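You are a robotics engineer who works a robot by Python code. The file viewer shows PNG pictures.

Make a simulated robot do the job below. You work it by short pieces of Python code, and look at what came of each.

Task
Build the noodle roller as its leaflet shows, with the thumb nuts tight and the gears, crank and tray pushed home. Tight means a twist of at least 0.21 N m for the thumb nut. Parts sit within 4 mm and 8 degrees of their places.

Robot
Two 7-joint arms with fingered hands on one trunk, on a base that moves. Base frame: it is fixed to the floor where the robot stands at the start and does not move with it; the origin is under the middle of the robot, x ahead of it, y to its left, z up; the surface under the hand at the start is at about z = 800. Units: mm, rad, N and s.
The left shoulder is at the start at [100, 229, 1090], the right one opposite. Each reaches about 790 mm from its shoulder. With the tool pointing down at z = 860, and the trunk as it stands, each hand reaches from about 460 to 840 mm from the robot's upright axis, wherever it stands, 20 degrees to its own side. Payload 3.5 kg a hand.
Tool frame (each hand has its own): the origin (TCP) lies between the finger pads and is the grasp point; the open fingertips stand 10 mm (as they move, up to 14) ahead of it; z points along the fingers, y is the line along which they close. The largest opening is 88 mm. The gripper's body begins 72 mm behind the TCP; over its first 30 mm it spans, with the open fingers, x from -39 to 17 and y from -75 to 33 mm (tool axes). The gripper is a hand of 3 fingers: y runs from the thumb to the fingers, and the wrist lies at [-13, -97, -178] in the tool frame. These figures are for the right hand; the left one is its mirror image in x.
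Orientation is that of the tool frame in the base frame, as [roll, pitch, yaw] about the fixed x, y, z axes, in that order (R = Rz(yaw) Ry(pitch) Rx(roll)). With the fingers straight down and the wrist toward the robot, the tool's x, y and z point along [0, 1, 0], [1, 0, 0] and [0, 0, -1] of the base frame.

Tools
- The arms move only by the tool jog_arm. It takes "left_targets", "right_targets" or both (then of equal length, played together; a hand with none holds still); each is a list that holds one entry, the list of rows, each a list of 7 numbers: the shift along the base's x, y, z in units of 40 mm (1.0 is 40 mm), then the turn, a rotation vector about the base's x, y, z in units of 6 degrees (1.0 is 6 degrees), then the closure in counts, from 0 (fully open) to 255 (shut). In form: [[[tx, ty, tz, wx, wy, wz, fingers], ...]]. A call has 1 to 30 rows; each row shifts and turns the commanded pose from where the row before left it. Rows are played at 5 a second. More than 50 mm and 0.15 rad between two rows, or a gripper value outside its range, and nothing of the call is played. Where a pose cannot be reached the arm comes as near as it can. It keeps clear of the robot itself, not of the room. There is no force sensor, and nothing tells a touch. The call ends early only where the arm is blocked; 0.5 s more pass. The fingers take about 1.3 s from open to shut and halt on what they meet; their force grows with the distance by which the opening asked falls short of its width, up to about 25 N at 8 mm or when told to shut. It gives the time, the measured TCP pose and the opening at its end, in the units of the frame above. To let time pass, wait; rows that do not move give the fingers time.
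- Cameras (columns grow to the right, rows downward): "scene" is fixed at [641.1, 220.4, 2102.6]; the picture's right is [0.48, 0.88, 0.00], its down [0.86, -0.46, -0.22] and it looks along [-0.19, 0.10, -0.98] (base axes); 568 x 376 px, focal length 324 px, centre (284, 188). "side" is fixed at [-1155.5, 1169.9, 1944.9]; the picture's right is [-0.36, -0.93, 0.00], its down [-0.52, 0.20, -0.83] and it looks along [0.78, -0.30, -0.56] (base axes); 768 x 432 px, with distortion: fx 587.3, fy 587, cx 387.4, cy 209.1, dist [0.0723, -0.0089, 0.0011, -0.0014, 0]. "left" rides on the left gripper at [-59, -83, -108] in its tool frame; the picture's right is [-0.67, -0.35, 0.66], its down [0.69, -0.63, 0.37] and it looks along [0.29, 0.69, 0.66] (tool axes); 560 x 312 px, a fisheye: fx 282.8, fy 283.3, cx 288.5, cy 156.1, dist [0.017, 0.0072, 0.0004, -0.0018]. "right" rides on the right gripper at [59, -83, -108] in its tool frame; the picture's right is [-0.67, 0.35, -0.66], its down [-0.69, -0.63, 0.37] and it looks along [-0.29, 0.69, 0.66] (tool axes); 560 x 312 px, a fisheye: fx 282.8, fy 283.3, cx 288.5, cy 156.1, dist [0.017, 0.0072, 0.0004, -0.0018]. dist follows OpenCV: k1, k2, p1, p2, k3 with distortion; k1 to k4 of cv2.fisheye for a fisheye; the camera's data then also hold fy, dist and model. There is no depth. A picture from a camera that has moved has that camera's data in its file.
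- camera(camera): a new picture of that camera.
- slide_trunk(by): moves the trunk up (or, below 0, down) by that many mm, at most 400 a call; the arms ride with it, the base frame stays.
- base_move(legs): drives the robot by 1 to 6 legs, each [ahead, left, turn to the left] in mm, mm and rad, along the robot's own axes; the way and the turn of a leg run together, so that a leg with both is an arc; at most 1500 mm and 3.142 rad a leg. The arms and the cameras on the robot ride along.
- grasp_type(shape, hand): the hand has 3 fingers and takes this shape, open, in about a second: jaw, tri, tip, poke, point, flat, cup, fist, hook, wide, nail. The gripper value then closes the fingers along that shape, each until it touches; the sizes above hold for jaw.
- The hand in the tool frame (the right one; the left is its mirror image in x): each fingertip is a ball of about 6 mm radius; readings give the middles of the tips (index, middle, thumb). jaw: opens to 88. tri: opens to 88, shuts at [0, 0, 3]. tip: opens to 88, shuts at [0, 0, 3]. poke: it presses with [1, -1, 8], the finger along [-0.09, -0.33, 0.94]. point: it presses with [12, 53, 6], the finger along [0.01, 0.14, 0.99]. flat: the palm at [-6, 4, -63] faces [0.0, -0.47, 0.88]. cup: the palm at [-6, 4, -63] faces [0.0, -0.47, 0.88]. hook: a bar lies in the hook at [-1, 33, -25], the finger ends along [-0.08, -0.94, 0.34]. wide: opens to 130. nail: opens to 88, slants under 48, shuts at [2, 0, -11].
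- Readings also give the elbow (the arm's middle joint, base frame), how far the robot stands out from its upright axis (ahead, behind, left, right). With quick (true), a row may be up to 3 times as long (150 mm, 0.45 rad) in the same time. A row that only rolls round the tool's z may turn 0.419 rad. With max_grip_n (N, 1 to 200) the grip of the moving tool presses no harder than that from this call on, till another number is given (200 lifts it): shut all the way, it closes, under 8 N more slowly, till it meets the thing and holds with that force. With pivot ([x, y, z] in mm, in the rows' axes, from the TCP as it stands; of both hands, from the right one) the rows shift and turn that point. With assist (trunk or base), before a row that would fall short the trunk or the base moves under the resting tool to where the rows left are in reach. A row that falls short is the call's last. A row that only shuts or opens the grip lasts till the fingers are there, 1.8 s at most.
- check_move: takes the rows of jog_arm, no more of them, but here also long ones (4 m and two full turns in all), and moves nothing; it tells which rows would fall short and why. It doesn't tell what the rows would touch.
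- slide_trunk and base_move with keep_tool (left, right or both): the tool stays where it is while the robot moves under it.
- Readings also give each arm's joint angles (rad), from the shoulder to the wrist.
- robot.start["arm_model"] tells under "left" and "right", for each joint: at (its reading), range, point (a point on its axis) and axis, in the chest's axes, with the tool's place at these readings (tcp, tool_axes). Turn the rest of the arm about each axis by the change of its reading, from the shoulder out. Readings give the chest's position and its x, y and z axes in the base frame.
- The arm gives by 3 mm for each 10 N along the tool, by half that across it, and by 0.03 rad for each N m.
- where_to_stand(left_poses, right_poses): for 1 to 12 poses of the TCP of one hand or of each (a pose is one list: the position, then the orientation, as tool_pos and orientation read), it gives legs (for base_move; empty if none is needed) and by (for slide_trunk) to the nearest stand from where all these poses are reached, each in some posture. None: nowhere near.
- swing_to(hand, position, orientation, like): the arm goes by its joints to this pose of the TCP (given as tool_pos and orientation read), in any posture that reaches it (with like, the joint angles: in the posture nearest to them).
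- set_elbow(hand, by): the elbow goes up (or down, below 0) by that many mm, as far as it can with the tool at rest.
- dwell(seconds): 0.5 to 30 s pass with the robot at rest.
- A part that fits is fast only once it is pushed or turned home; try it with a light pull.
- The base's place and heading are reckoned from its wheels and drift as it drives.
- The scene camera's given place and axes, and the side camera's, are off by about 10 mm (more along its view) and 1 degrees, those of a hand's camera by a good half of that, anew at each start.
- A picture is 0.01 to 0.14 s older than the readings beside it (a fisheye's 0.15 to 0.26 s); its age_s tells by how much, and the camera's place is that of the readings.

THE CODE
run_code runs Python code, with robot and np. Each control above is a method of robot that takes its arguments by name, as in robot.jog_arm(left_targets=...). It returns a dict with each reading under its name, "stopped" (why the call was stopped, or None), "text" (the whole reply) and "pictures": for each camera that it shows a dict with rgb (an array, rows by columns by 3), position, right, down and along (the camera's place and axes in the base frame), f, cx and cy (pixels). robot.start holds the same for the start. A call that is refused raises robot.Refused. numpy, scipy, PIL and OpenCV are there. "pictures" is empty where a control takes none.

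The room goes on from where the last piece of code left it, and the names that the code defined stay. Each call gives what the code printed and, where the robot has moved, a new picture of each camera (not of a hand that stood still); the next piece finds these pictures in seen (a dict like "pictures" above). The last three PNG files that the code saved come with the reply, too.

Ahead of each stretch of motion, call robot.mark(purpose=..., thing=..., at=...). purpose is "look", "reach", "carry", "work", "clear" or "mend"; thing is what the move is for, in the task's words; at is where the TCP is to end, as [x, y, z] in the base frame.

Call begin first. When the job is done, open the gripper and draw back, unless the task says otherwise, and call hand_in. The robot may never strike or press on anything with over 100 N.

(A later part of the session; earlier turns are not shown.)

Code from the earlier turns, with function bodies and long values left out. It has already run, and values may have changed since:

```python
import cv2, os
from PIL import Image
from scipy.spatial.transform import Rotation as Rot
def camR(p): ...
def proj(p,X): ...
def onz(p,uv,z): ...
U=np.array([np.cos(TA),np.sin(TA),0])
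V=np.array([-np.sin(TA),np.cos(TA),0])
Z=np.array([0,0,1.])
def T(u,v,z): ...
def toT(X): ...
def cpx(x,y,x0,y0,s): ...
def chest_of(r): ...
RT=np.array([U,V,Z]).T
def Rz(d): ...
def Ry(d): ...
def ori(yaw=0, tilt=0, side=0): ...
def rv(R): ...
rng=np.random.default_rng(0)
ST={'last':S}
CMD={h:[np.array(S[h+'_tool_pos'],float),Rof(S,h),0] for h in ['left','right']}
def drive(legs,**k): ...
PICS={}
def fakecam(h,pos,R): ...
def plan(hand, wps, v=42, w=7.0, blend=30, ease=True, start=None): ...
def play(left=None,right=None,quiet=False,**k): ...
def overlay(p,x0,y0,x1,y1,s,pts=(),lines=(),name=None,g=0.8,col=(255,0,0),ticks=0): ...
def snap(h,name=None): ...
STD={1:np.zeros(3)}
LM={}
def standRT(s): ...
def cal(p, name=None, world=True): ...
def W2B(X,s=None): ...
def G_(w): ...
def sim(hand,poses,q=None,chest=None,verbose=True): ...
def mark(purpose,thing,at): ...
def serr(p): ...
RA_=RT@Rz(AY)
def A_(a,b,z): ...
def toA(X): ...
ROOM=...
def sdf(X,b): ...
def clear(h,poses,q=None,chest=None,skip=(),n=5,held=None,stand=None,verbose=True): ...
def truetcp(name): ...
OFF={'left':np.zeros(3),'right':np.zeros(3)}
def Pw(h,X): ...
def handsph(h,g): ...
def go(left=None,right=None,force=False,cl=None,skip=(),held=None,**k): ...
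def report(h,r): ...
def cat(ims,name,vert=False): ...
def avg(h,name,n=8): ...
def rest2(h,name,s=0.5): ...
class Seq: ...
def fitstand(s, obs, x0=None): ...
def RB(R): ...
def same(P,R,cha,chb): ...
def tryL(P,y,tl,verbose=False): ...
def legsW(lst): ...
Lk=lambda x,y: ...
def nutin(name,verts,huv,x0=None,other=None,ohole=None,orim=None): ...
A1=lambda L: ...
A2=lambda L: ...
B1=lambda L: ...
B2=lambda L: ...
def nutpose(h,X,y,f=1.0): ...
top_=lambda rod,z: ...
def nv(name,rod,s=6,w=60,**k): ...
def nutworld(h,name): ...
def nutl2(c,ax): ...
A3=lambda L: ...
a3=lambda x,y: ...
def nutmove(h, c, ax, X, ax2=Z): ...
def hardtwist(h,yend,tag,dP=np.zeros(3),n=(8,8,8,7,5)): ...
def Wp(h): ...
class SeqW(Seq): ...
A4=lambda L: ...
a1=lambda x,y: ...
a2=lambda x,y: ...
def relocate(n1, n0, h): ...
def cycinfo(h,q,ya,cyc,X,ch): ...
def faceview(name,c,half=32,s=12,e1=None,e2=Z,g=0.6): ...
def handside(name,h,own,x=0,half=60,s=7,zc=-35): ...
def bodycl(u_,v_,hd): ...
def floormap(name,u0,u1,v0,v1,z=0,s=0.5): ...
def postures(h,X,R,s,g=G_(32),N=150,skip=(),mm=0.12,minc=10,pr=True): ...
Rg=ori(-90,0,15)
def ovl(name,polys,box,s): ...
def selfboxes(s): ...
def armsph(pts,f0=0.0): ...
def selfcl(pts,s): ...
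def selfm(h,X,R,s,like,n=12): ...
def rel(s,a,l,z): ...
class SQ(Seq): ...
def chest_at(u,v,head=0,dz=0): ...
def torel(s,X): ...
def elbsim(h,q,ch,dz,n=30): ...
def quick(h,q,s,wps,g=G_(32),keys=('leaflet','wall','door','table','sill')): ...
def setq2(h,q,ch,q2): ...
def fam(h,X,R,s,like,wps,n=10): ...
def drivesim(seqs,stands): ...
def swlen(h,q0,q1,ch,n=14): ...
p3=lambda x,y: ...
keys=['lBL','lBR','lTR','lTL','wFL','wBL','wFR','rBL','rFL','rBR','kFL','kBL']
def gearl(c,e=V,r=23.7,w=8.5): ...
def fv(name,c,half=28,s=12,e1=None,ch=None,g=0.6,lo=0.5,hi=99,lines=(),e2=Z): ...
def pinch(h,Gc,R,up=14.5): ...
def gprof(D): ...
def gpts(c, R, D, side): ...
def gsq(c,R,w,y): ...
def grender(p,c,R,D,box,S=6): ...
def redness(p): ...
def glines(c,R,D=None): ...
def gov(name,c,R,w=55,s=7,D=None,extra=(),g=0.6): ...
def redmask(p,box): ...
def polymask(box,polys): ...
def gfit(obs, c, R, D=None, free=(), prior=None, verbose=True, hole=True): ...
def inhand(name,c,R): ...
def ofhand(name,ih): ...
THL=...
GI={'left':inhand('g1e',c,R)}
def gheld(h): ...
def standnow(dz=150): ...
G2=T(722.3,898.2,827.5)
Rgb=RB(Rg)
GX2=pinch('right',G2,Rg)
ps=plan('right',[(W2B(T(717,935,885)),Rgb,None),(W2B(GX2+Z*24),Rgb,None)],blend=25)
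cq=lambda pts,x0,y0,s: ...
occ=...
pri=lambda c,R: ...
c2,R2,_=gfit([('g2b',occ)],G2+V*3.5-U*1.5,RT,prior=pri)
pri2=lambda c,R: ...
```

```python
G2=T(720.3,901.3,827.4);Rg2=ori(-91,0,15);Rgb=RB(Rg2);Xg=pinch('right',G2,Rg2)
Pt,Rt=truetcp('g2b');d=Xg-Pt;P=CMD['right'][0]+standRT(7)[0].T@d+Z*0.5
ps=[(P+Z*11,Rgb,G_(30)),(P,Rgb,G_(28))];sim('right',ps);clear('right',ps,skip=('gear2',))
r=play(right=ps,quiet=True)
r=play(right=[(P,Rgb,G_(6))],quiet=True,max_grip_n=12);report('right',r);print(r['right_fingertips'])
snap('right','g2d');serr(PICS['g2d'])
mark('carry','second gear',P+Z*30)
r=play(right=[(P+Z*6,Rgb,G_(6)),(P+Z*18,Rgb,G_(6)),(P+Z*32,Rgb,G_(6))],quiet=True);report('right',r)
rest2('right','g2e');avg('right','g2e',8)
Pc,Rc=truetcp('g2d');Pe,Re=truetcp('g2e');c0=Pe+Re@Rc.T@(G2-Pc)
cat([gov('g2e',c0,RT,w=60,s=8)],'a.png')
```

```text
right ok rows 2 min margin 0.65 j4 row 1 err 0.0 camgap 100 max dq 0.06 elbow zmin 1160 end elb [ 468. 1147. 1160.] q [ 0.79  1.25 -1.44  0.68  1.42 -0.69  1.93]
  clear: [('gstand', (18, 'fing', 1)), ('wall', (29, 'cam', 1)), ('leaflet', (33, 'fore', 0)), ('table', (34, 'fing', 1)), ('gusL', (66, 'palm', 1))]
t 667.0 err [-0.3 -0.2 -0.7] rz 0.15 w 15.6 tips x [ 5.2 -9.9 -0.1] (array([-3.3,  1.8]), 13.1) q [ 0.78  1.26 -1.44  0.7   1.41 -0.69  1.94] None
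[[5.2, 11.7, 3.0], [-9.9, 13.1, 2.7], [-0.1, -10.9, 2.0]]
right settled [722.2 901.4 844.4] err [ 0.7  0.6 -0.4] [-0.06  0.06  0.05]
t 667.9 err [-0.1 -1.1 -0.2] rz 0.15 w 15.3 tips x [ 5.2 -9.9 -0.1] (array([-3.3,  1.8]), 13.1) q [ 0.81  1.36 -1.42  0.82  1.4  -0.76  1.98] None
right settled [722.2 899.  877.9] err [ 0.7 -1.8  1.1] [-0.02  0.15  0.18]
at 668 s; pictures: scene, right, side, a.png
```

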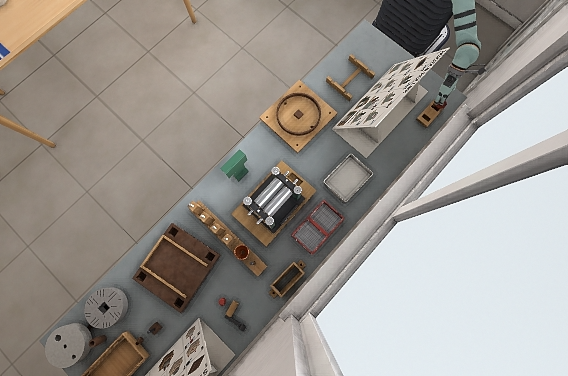

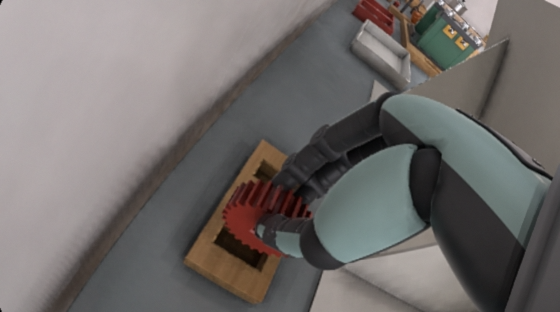

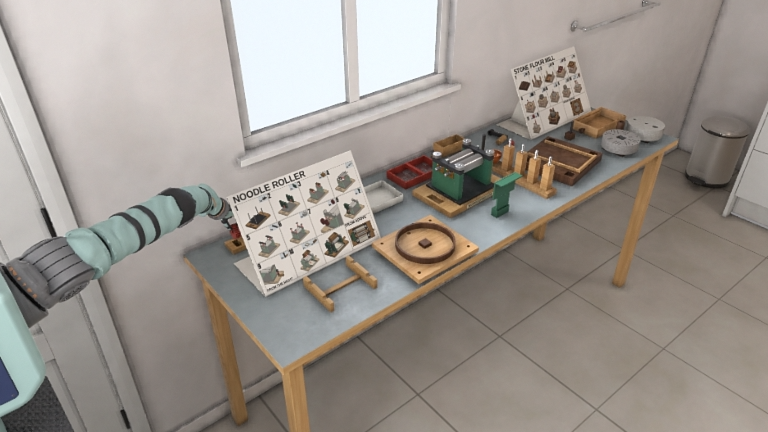

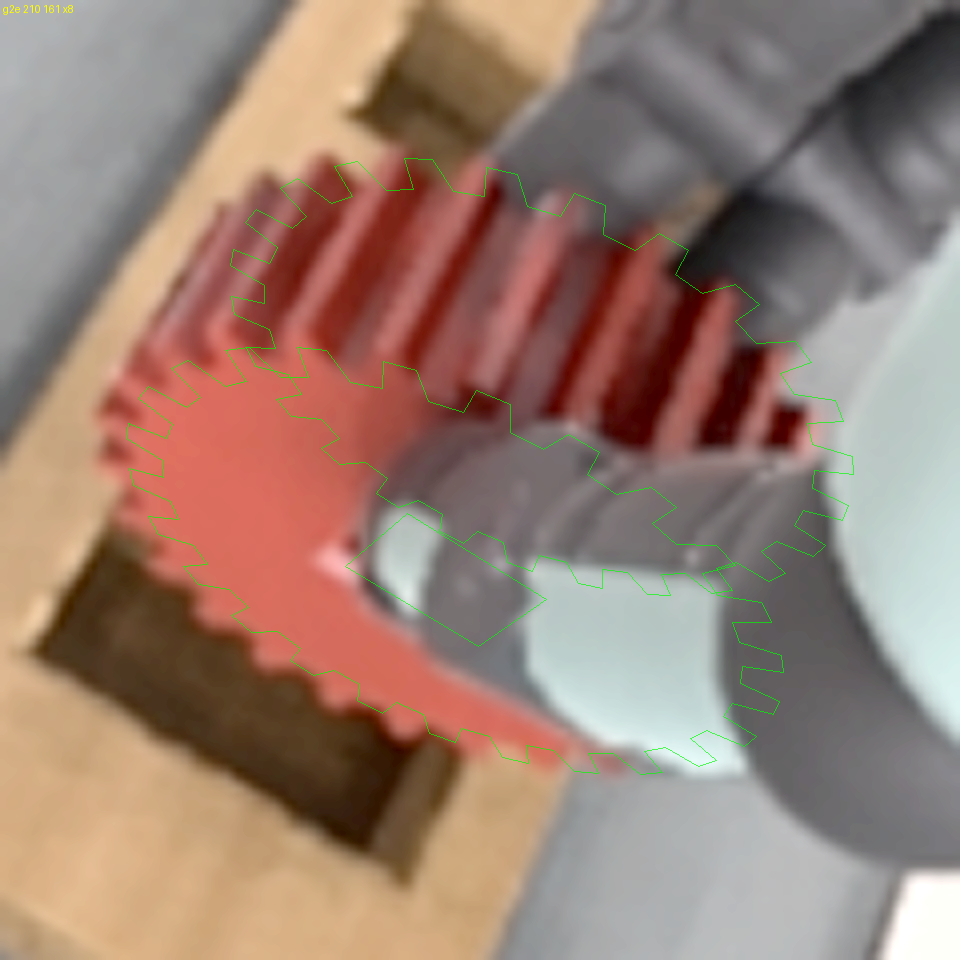

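```python
THR=[cq([(960,400),(830,445),(640,455),(590,410),(440,410),(375,465),(345,540),(360,610),(430,670),(560,735),(640,800),(960,900)],210,161,8)]
c,R,_=gfit([('g2e',THR)],c0+U*2.5,RT);GI['right']=inhand('g2e',c,R);print(GI['right'][0].round(2))
cat([gov('g2e',c,R,w=60,s=7)],'a.png')
ROOM.pop('gear2',None)
S7=standnow();r=ST['last']
R_=SQ('right',r['right_joint angles'],S7,G_(17));L=SQ('left',r['left_joint angles'],S7,G_(17))
R_.jog([(T(715,950,900),Rg),(T(700,1030,930),Rg),(T(670,1140,985),ori(-45,0,15)),(rel(S7,385,-380,1030),ori(0,0,15))],w=8.3,v=45)
S8=(-32,255,0,150)
drivesim([L,R_],[(-70,1260,0,150),S8])
qL8,qR8=L.q.copy(),R_.q.copy()
def gpose(h,c,Rw):  # tool pose that puts the held gear at c with orientation Rw
    ci,Ri=GI[h];Rt=Rw@Ri.T;return c-Rt@ci,Rt
RAw=RA_
PL,RLt=gpose('left',A_(22.3,109+8.2+25,923),RAw@Ry(0))
L.jog([(PL+V*60+Z*25,RLt),(PL,RLt)]);print(toT(PL))
PRr,RRt=gpose('right',A_(-22.3,109+8.2+3,923),RAw@Rz(180))
R2_=SQ('right',qR8,S8,G_(17));R2_.jog([(T(390,100,1040),ori(45,0,15)),(PRr+Z*70+V*15,RRt),(PRr+V*15,RRt),(PRr,RRt)])
```

```text
gfit c [722.06 899.27 859.75] rot(u,v,z) [ 2.2 -2.4  0.5] sd [0.04 0.12 0.2  0.08 0.06 0.08] cost 30.8 {}
[-4.82 -0.25 17.52]
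right jog n 16 marg (0.28, 4) err 0.0 cg 100 self 156 [('wall', (31, 'cam', 0)), ('leaflet', (43, 'wrist', 0)), ('gstand', (58, 'fing', 0))] q [ 0.93  1.99 -1.26  2.23  1.5  -0.46  0.93] elb [ 338. 1119. 1334.] tcp [ 669. 1273. 1030.]
to (-70, 1260, 0, 150) column/wall/leg [117 298  87]
left move n 14 marg (0.15, 4) err 0.0 cg 99 self 107 [('door', (110, 'fing', 0)), ('wall', (112, 'fing', 0)), ('table', (457, 'fing', 13))] q [ 0.14  0.67 -0.18  2.36  1.07 -1.84  0.62] elb [  18. 1676.  991.] tcp [ 321. 1505.  951.]
right move n 14 marg (0.28, 4) err 0.0 cg 100 self 157 [('leaflet', (106, 'fing', 7)), ('door', (109, 'knuck', 0)), ('wall', (112, 'knuck', 0))] q [ 0.93  1.99 -1.26  2.23  1.5  -0.46  0.93] elb [ -19.  731. 1334.] tcp [ 315.  880. 1030.]
to (-32, 255, 0, 150) column/wall/leg [ 25 610  34]
left move n 14 marg (0.15, 4) err 0.0 cg 99 self 107 [('ring', (84, 'fing', 12)), ('cradleR', (106, 'fing', 10)), ('cradleL', (106, 'fing', 8))] q [ 0.14  0.67 -0.18  2.36  1.07 -1.84  0.62] elb [ 56. 671. 991.] tcp [359. 500. 951.]
right move n 14 marg (0.28, 4) err 0.0 cg 100 self 157 [('postpins', (73, 'thumb', 13)), ('guard', (77, 'thumb', 9)), ('nutFR', (88, 'fing', 10))] q [ 0.93  1.99 -1.26  2.23  1.5  -0.46  0.93] elb [  19. -274. 1334.] tcp [ 353. -125. 1030.]
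left jog n 11 marg (0.19, 4) err 0.0 cg 82 self 58 [('nutBL', (24, 'fing', 10)), ('capL', (27, 'fing', 10)), ('pinL', (27, 'fing', 10))] q [ 0.83  0.29 -0.46  1.39  1.44 -1.52 -0.5 ] elb [ 242.  529. 1039.] tcp [512. 271. 940.]
[511.53021392 271.24967728 940.22646492]
right jog n 16 marg (0.27, 4) err 0.0 cg 91 self 79 [('capL', (10, 'thumb', 15)), ('pinL', (12, 'thumb', 15)), ('nutFL', (14, 'thumb', 15))] q [ 1.24  0.49 -1.14  1.08  2.32 -1.35 -0.5 ] elb [ 301.  -42. 1147.] tcp [469. 246. 941.]
at 668 s; pictures: a.png
```

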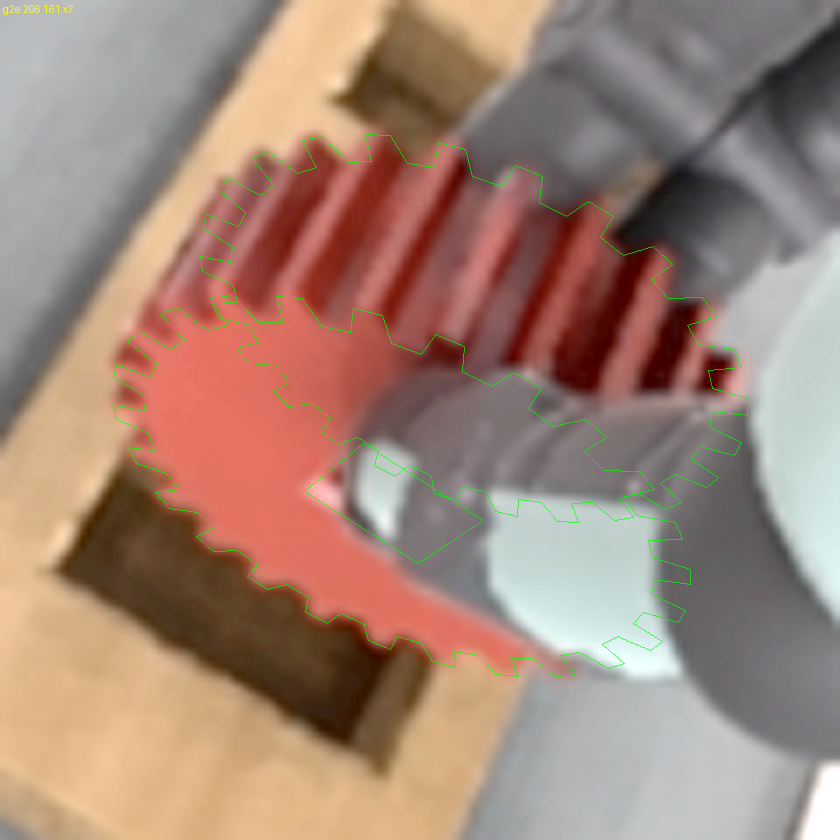

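```python
Rgb=RB(Rg)
psR=plan('right',[(W2B(T(715,950,900)),Rgb,None),(W2B(T(700,1030,930)),Rgb,None),(W2B(T(670,1140,985)),RB(ori(-45,0,15)),None),(W2B(rel(S7,385,-380,1030)),RB(ori(0,0,15)),None)],w=8.3,v=45)
mark('carry','second gear',psR[-1][0])
r=go(right=psR,cl=20,held=gheld('right'))
mark('carry','gears',W2B(rel(S8,391,245,951)))
r=drive(legsW([(-75,1260,0),(-42,255,0)]))
STD[8]=STD[7].copy();ST['stand']=8
r=robot.dwell(seconds=0.5);ST['last']=r
for h,n in(('left','s8L'),('right','s8R')): snap(h,n);avg(h,n,6)
print(standnow())
keys=['lBR','wFL','wBL','wFR','wBR','rBL','rFL','rBR','rFR','kFL','kBL','kFR','pin','post1','lfoot']
overlay(cal('s8L'),0,0,560,312,3,pts={k:LM[k] for k in keys},name='a.png');overlay(cal('s8R'),0,0,560,312,3,pts={k:LM[k] for k in keys},name='b.png')
```

```text
right ok rows 15 min margin 0.29 j4 row 14 err 0.0 camgap 100 max dq 0.28 elbow zmin 1209 end elb [ 337. 1119. 1333.] q [ 0.95  1.98 -1.27  2.22  1.51 -0.47  0.92]
  clear: [('gstand', (29, 'held', 0)), ('wall', (32, 'cam', 0)), ('leaflet', (45, 'wrist', 0)), ('table', (45, 'held', 0))]
t 672.0 stopped None base [-245.9, 1644.9, 0.32] chest [-253.1, 1638.9, 1229.9]
right T [ 677.7 1254.5 1028.7] err [ 0.6 -0.  -1.3] rot err [ 0.23 -0.37  0.27] w 15.9 elb [ 339. 1111. 1335.] q [ 0.91  1.99 -1.24  2.22  1.52 -0.44  0.9 ]
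t 680.1 stopped None base [-142.6, 193.4, 0.274] chest [-154.1, 192.1, 1230.0]
left T [329.7 457.1 951. ] err [0. 0. 0.] rot err [0. 0. 0.] w 15.7 elb [ 36. 647. 992.] q [ 0.15  0.67 -0.18  2.36  1.07 -1.85  0.62]
right T [ 291.  -165.3 1029.6] err [0. 0. 0.] rot err [0. 0. 0.] w 15.9 elb [ -53. -296. 1336.] q [ 0.91  1.99 -1.24  2.22  1.52 -0.44  0.9 ]
(np.float64(-57.165798304955686), np.float64(230.3750130494399), np.float64(-1.7025624384774902), 150)
at 681 s; pictures: scene, right, left, side, a.png, b.png
```

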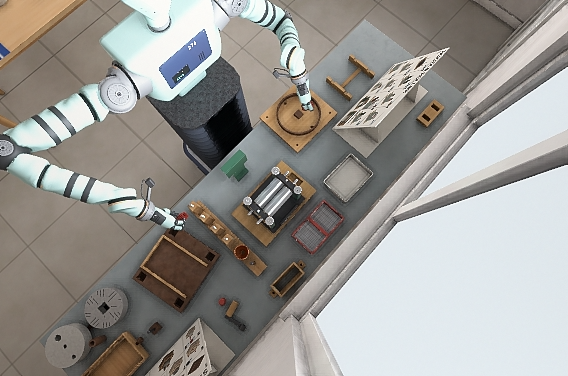

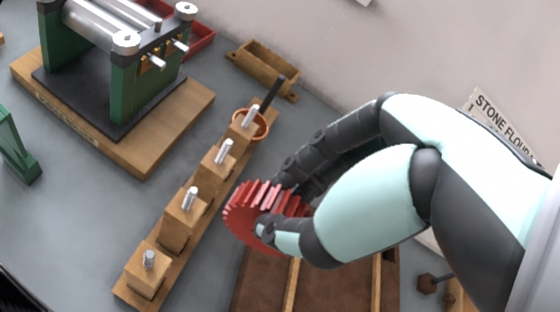

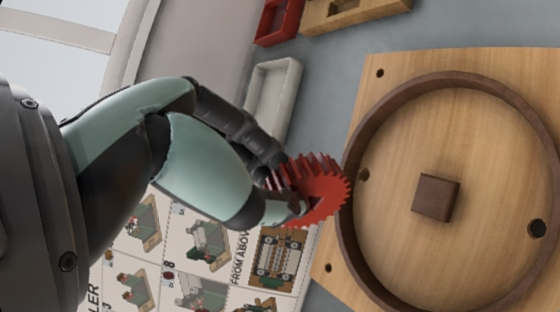

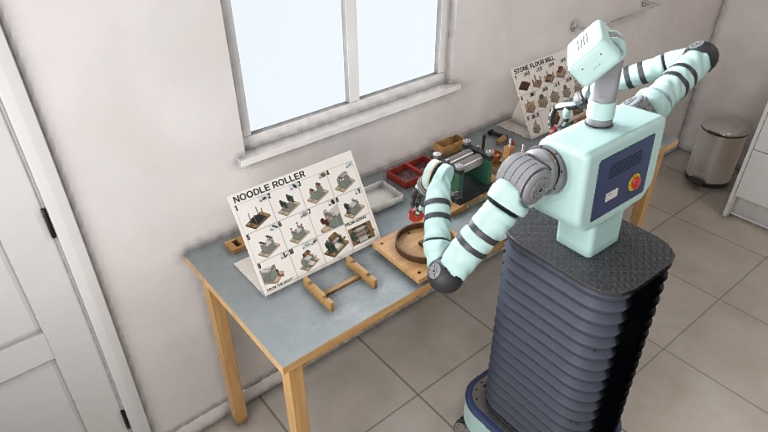

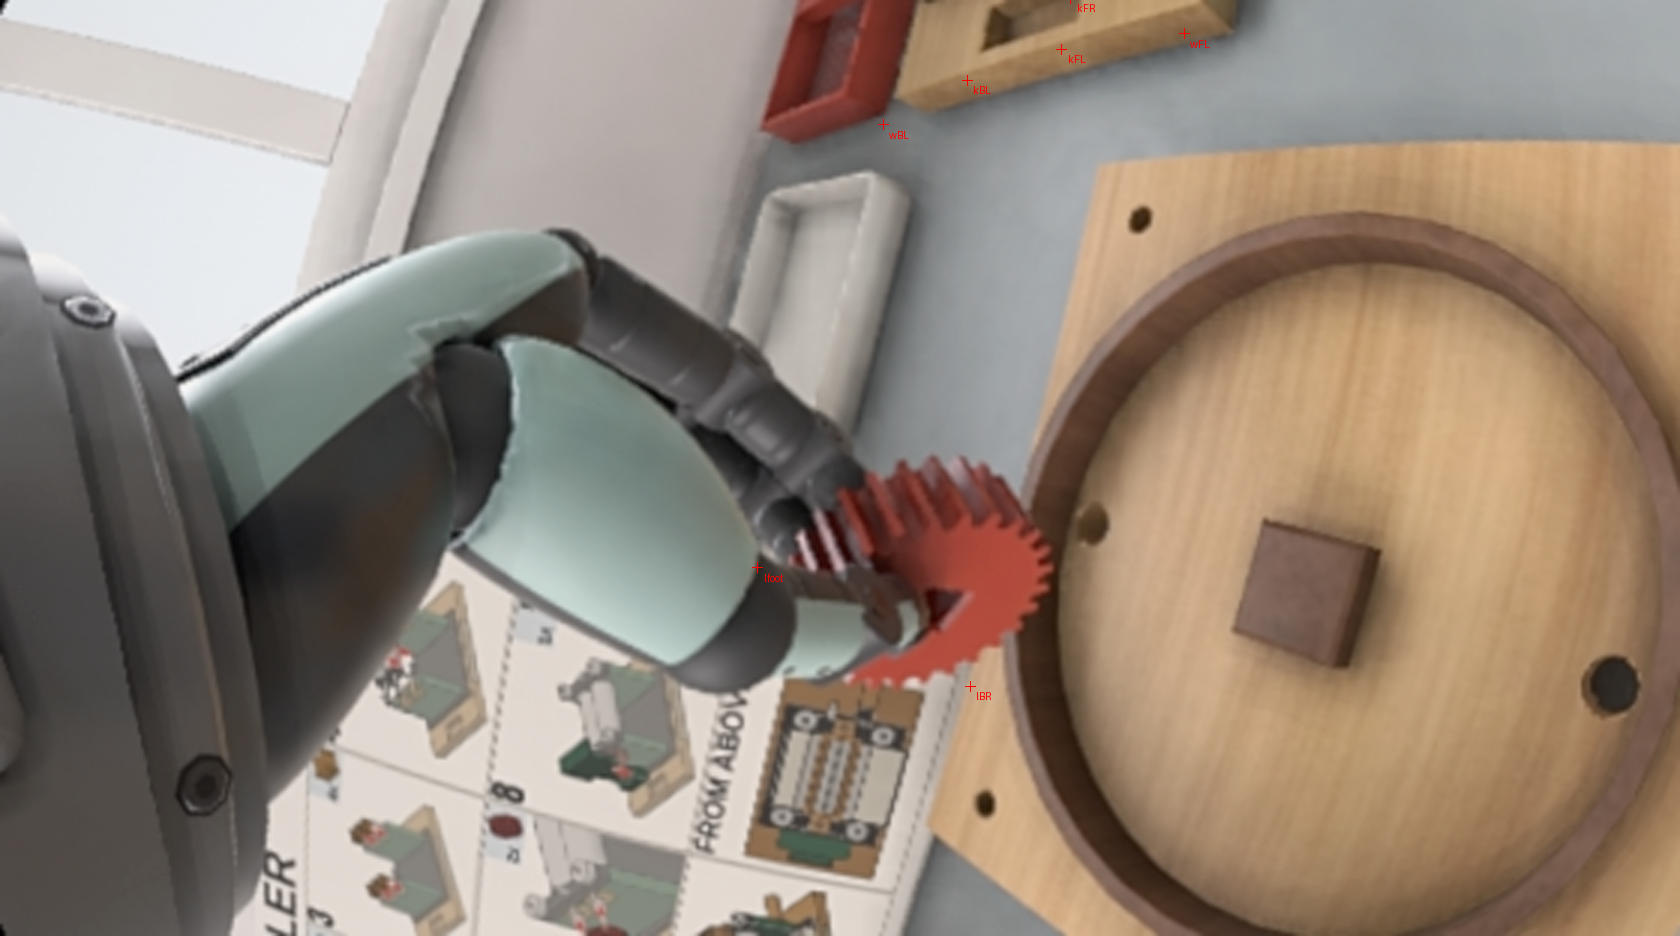

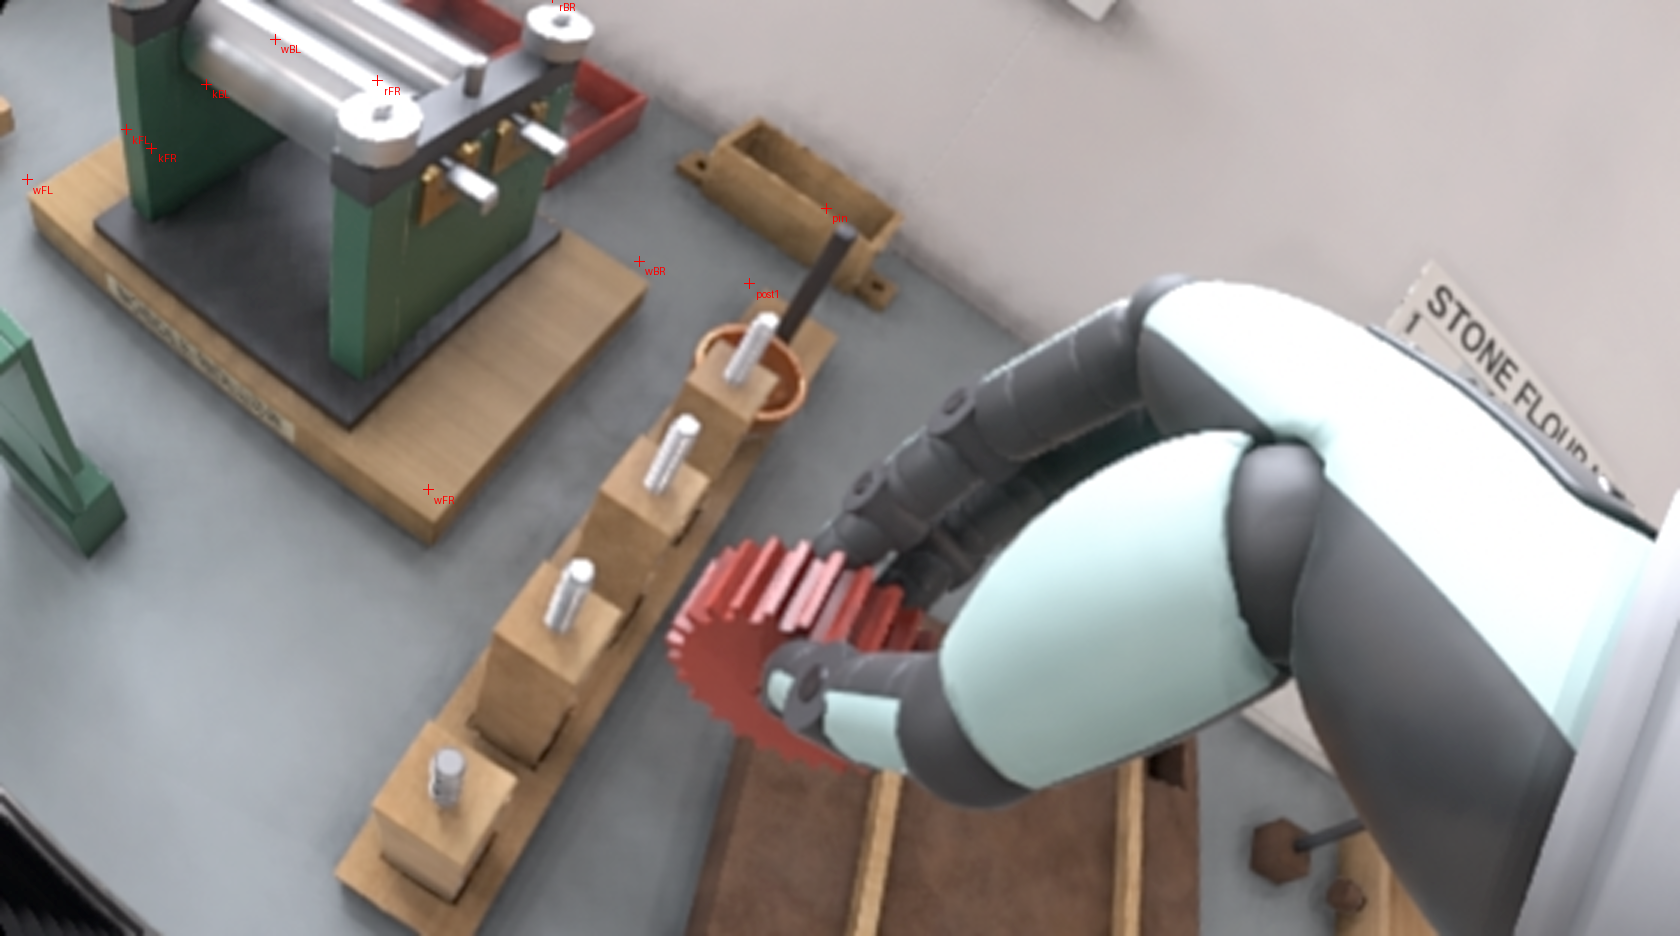

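```python
fitstand(8,{'s8R':{'wFL':p3(28,202),'wFR':p3(433,519),'wBR':p3(647,286),'rFR':p3(385,103),'pin':p3(846,230),'post1':p3(765,318)},'s8L':{'wBL':p3(897,95),'kBL':p3(982,49)}})
S8=standnow();print(S8)
for h,n,oc in(('left','s8L',THL),('right','s8R',THR)):
    c,R,_=gfit([(n,oc)],*ofhand(n,GI[h]));ih=inhand(n,c,R);print(h,ih[0].round(2),np.degrees(rv(ih[1]@GI[h][1].T)).round(1));GI[h]=ih
# shaft ends as seen earlier
snap('left','x');
def sqend(a,ph,b0=91,b1=109,w=8.7):
    Rq=RA_@Ry(ph);c0_=A_(a,b0,923);c1_=A_(a,b1,923);Q=[Rq@np.array([x*w/2,0,z*w/2]) for x,z in((1,1),(1,-1),(-1,-1),(-1,1),(1,1))]
    return [[c1_+q for q in Q]]+[[c0_+q,c1_+q] for q in Q[:4]]
for n in PICS:
    if PICS[n]['cam'] in('left','right') and PICS[n]['stand']>=5:
        p=cal(n);X=A_(0,109,923);d=p['position']-X
        if d@V>30 and np.linalg.norm(d)<330 and d@p['along']<0:
            uv=proj(p,X)[0]
            if 20<uv[0]<540 and 20<uv[1]<292: print(n,toT(d).round(0),uv.round(0))
```

```text
stand 8 [25.4 27.2  0. ] 1.93 [-0.3 -2.1  1.   0.9  1.2 -1.1 -0.6  0.9 -1.3  1.   0.7  0.2 -0.1  1.3  0.   1.4]
(np.float64(-49.98758193258115), np.float64(237.2149175744218), np.float64(-1.0732648953308543), 150)
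gfit c [346.18 481.49 936.44] rot(u,v,z) [ 1.6  0.9 55.2] sd [0.13 0.16 0.17 0.09 0.07 0.09] cost 446.7 {}
left [-2.63  0.19 16.68] [-0.9 -0.1  1.8]
gfit c [ 325.78 -147.46 1012.32] rot(u,v,z) [-0.2  0.3 88.9] sd [0.05 0.14 0.2  0.09 0.07 0.08] cost 136.1 {}
right [-4.8  -0.43 16.81] [-1.9 -3.1  0.1]
s5L [-152.  196.  131.] [418.  94.]
bl1L [-176.  156.  119.] [379. 157.]
bl2L [-176.  156.  119.] [379. 157.]
bl3L [-177.  157.  119.] [379. 156.]
bl4L [-177.  157.  119.] [379. 156.]
bl5L [-178.  156.  120.] [379. 157.]
bl6L [-176.  157.  119.] [381. 156.]
dr1L [-178.  155.  122.] [379. 160.]
dr2L [-179.  155.  121.] [378. 159.]
fl4 [  5.  56. 144.] [390. 287.]
fl5 [  5.  57. 141.] [384. 287.]
at 681 s; pictures: none, as the robot has not moved
```

```python
AU,AV=RA_[:,0],RA_[:,1]
cat([fv(n,A_(a,109,923),12,14,AU,g=0.9,hi=99.8) for n in('bl1L','dr2L') for a in(-22.3,22.3)],'a.png')
cat([fv(n,A_(a,-109,923),12,14,AU,g=1.2,hi=99.8) for n in('t0R','s8R') for a in(-22.3,22.3)],'b.png')
```

```text
at 681 s; pictures: a.png, b.png
```

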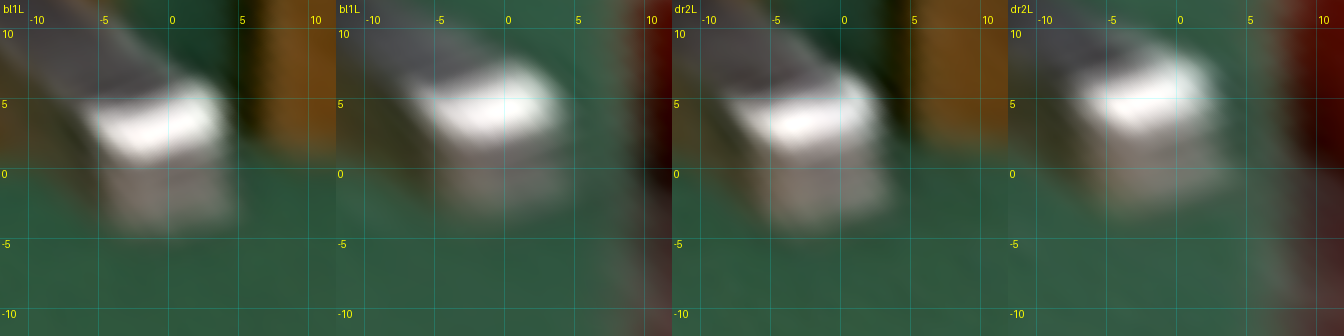

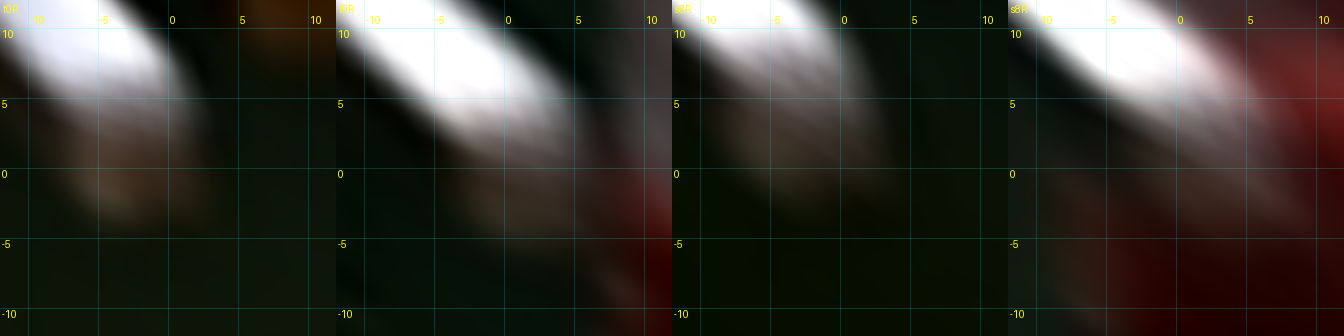

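```python
def prev2(name,P,R,polys):
    p0=cal(name);Pt,Rt=truetcp(name);D=R@Rt.T;p=dict(p0);p['position']=P+D@(p0['position']-Pt);p['right'],p['down'],p['along']=camR(p0)@D.T
    im=(p0['rgb']*0.6).astype(np.uint8).copy()
    for poly in polys:
        poly=np.array(poly);dense=np.concatenate([np.linspace(poly[i],poly[i+1],5) for i in range(len(poly)-1)])
        if ((dense-p['position'])@p['along']<10).any(): continue
        cv2.polylines(im,[proj(p,dense).round().astype(np.int32)],False,(0,255,0),1)
    return Image.fromarray(im),p
sh=sqend(22.3,0)+sqend(-22.3,0)+[[A_(-66,84.3,946),A_(66,84.3,946),A_(66,84.5,832),A_(-66,84.5,832),A_(-66,84.3,946)]]
ims=[]
for da,db,dz in((0,14,0),(0,25,0),(0,40,0),(8,25,-3),(5,35,5),(0,60,15)):
    P,R=gpose('left',A_(22.3+da,109+8.2+db,923+dz),RA_);ims.append(prev2('s8L',P,R,sh)[0].crop((200,60,400,260)).resize((400,400)))
cat(ims[:3],'a.png');cat(ims[3:],'b.png')
Gh=A_(22.3,140,923);ims=[]
for P,o in((T(385,205,945),(20,20,10)),(T(390,235,950),(40,15,10)),(T(390,250,945),(55,20,0))):
    im,p=prev2('s8R',P,ori(*o),sh+gearl(Gh,AV));ims.append(im);print(toT(p['position']).round(0),np.linalg.norm(p['position']-Gh).round(0))
cat(ims,'c.png')
```

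```text
[ 267.  208. 1024.] 273.0
[ 284.  200. 1038.] 265.0
[ 281.  192. 1015.] 261.0
at 681 s; pictures: a.png, b.png, c.png
```

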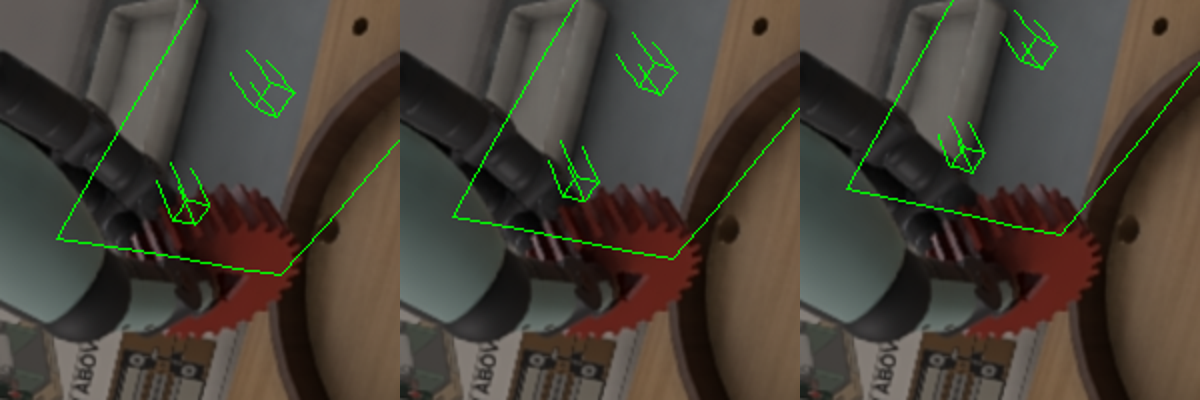

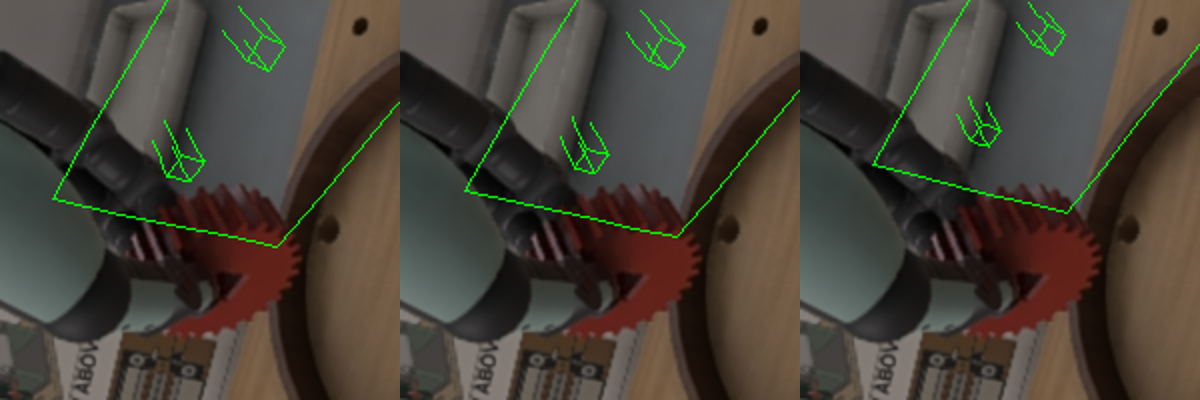

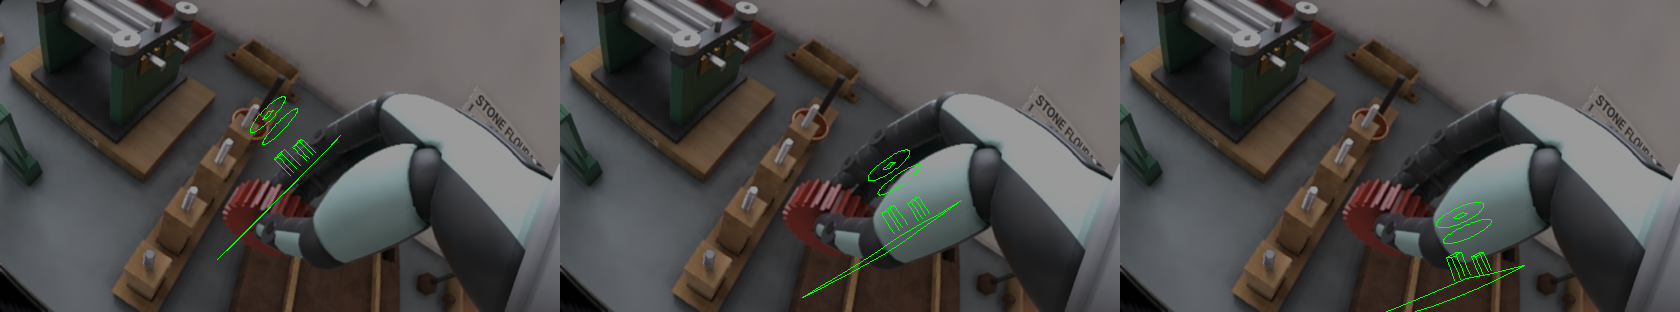

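```python
MRg=np.zeros((312,560),np.uint8);cv2.fillPoly(MRg,[np.array([(218,210),(238,178),(270,178),(283,155),(315,128),(385,90),(440,97),(560,175),(560,312),(490,312),(400,235),(335,272),(280,262),(235,242)])],1)
MRg=cv2.dilate(MRg,np.ones((11,11),np.uint8))
tg=np.array([A_(22.3,b,z) for b in(95,110,150) for z in(897,949)]+[A_(-22.3,100,923)])
out=[];chn=chest_of(ST['last']);qR=ST['last']['right_joint angles']
for i in range(6000):
    P=T(rng.uniform(360,470),rng.uniform(130,240),rng.uniform(915,1030));o=(rng.uniform(-25,40),rng.uniform(0,22),rng.uniform(-10,30));R=ori(*o)
    p=fakecam('right',P,R);cpos=toA(p['position'])
    if cpos[1]<104: continue
    uv=proj(p,tg)
    if not all(12<a<548 and 12<b<300 and MRg[int(b),int(a)]==0 for a,b in uv): continue
    n,X,r_=handsph('right',G_(17));X=np.vstack([X,gheld('right')])@R.T+P;r_=np.r_[r_,np.zeros(len(X)-len(r_))]
    cl=min((sdf(X,b)-r_).min() for b in ROOM.values())
    if cl<14: continue
    d=A_(22.3,115,923)-p['position'];out.append((np.linalg.norm(d),toT(P).round(0),np.round(o),round(cl),cpos.round(0),round(np.degrees(np.arcsin(-d[2]/np.linalg.norm(d))))))
out.sort(key=lambda a:a[0]+a[5]*2.5)
for o in out[:10]: print(o)
```

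```text
(np.float64(262.97908891809504), array([376., 201., 919.]), array([ 1., 20., -6.]), 19, array([-231.,  143.,  987.]), 14)
(np.float64(262.00035206255546), array([380., 192., 928.]), array([ 1., 22., -8.]), 16, array([-230.,  133.,  990.]), 15)
(np.float64(235.4168161455303), array([388., 177., 933.]), array([-24.,  15.,  14.]), 17, array([-188.,  131., 1027.]), 26)
(np.float64(263.4525134656392), array([373., 223., 920.]), array([-7., 20., -0.]), 23, array([-225.,  171.,  994.]), 16)
(np.float64(260.9594886053519), array([377., 192., 924.]), array([-5., 20.,  6.]), 18, array([-225.,  128., 1005.]), 18)
(np.float64(265.97176783287847), array([363., 234., 915.]), array([-12.,  15.,  -3.]), 31, array([-221.,  194.,  996.]), 16)
(np.float64(252.94825657172652), array([370., 206., 915.]), array([-21.,  13.,  19.]), 23, array([-211.,  145., 1017.]), 22)
(np.float64(238.04411097221418), array([389., 156., 949.]), array([-24.,  17.,   9.]), 25, array([-187.,  119., 1037.]), 29)
(np.float64(258.243697904281), array([366., 231., 915.]), array([-11.,   8.,   5.]), 24, array([-211.,  175., 1016.]), 21)
(np.float64(258.5199801282987), array([372., 196., 928.]), array([-11.,  16.,   6.]), 21, array([-217.,  142., 1016.]), 21)
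at 681 s; pictures: none, as the robot has not moved
```

```python
OFF['left']=T(0.5,-2.3,-0.3);OFF['right']=T(0.5,-2,-1.5)
PL,RLt=gpose('left',A_(22.3,109+8.2+38,923),RA_)
psL=plan('left',[(Pw('left',PL+V*70+Z*8-U*15),RB(Rot.from_rotvec([0,0,0.15]).as_matrix()@RLt),None),(Pw('left',PL),RB(RLt),None)],w=8)
psR=plan('right',[(Pw('right',T(368,60,1005)),RB(ori(0,8,6)),None),(Pw('right',T(376,200,927)),RB(ori(0,16,0)),None)],blend=60)
clear('left',psL,held=gheld('left'));clear('right',psR,held=gheld('right'))
mark('carry','gear',W2B(gpose('left',A_(22.3,109,923),RA_)[0]))
r=go(left=psL,right=psR,cl=15)
rest2('left','h1L');avg('left','h1L',10);snap('right','h1R');avg('right','h1R',10)
Image.fromarray(PICS['h1L']['rgb'][40:260,220:440]).resize((1100,1100),Image.LANCZOS).save('a.png')
uv=proj(cal('h1R'),A_(22.3,125,923))[0].astype(int);print(uv)
overlay(cal('h1R'),uv[0]-70,max(uv[1]-70,0),uv[0]+70,uv[1]+70,7,name='b.png')
```

```text
clear: [('nutBL', (38, 'fing', 8)), ('capL', (41, 'fing', 8)), ('pinL', (44, 'fing', 8)), ('frameL', (48, 'fing', 8)), ('rod5474', (50, 'fing', 8))]
  clear: [('nutFL', (21, 'fing', 9)), ('capL', (27, 'fing', 9)), ('guard', (30, 'thumb', 8)), ('rod-5474', (31, 'fing', 9)), ('frameL', (32, 'fing', 9))]
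left ok rows 9 min margin 0.22 j4 row 0 err 0.0 camgap 86 max dq 0.18 elbow zmin 993 end elb [ 227.  526. 1047.] q [ 0.84  0.35 -0.42  1.33  1.47 -1.51 -0.54]
  clear: [('nutBL', (38, 'fing', 8)), ('capL', (41, 'fing', 8)), ('pinL', (44, 'fing', 8)), ('frameL', (48, 'fing', 8))]
right NOT OK rows 10 min margin 0.09 j4 row 3 err 0.0 camgap 100 max dq 0.32 elbow zmin 1099 end elb [ 241.  -97. 1099.] q [ 1.05  0.56 -1.4   2.06  0.78 -2.01  2.34]
  clear: [('nutFL', (21, 'fing', 9)), ('capL', (27, 'fing', 9)), ('guard', (30, 'thumb', 8)), ('rod-5474', (31, 'fing', 9))]
Traceback (most recent call last):
  File "code414", line 7, in <module>
    r=go(left=psL,right=psR,cl=15)
  File "code78", line 10, in go
    if not ok and not force: raise RuntimeError('path not ok')
                             ^^^^^^^^^^^^^^^^^^^^^^^^^^^^^^^^^
RuntimeError: path not ok
at 681 s; pictures: scene, side
```

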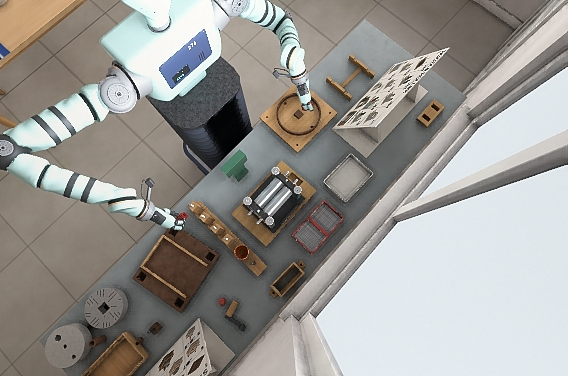

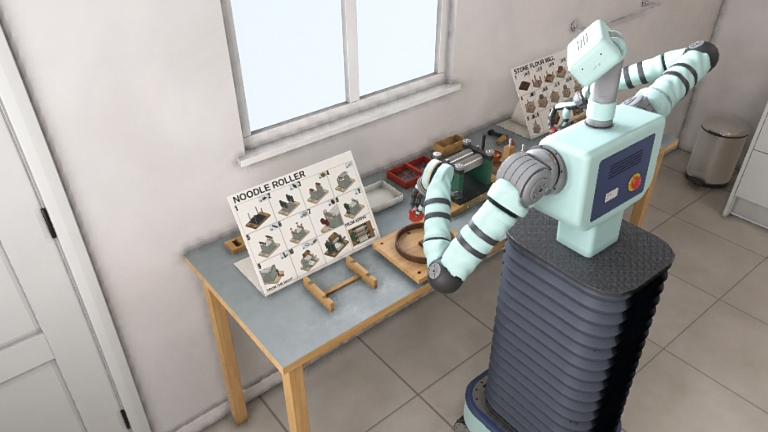

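```python
psR=plan('right',[(Pw('right',T(395,20,1030)),RB(ori(0,4,10)),None),(Pw('right',T(385,140,985)),RB(ori(0,10,4)),None),(Pw('right',T(376,200,927)),RB(ori(0,16,0)),None)],blend=50)
clear('right',psR,held=gheld('right'))
r=go(left=psL,right=psR,cl=15)
rest2('left','h1L');avg('left','h1L',10);snap('right','h1R');avg('right','h1R',10)
Image.fromarray(PICS['h1L']['rgb'][40:260,220:440]).resize((1100,1100),Image.LANCZOS).save('a.png')
uv=proj(cal('h1R'),A_(22.3,125,923))[0].astype(int);print(uv)
overlay(cal('h1R'),uv[0]-70,max(uv[1]-70,0),uv[0]+70,uv[1]+70,7,name='b.png')
```

```text
clear: [('nutFL', (21, 'fing', 10)), ('capL', (27, 'fing', 10)), ('rod-5474', (29, 'fing', 9)), ('nutFR', (29, 'held', 5)), ('guard', (32, 'thumb', 10))]
left ok rows 9 min margin 0.22 j4 row 0 err 0.0 camgap 86 max dq 0.18 elbow zmin 993 end elb [ 227.  526. 1047.] q [ 0.84  0.35 -0.42  1.33  1.47 -1.51 -0.54]
  clear: [('nutBL', (38, 'fing', 8)), ('capL', (41, 'fing', 8)), ('pinL', (44, 'fing', 8)), ('frameL', (48, 'fing', 8))]
right ok rows 11 min margin 0.21 j4 row 2 err 0.0 camgap 100 max dq 0.25 elbow zmin 1109 end elb [ 247.  -95. 1109.] q [ 1.09  0.57 -1.44  2.07  0.8  -2.    2.38]
  clear: [('nutFL', (21, 'fing', 10)), ('capL', (27, 'fing', 10)), ('rod-5474', (29, 'fing', 9)), ('guard', (32, 'thumb', 10))]
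t 683.4 stopped None base [-142.6, 193.5, 0.274] chest [-149.7, 191.8, 1230.5]
left T [490.7 258.8 940.4] err [1.2 1.  0.3] rot err [-0.24  0.07  0.2 ] w 14.5 elb [ 217.  511. 1048.] q [ 0.83  0.36 -0.43  1.37  1.47 -1.51 -0.51]
right T [350.2 178.  928.4] err [-0.9 -1.5 -0.1] rot err [-0.11  0.27 -0.03] w 12.8 elb [ 211. -119. 1107.] q [ 1.08  0.57 -1.43  2.09  0.81 -2.02  2.39]
left settled [511.6 286.  940.3] err [0.3 1.1 0.2] [-0.2  -0.02  0.18]
[263  70]
at 684 s; pictures: scene, right, left, side, a.png, b.png
```

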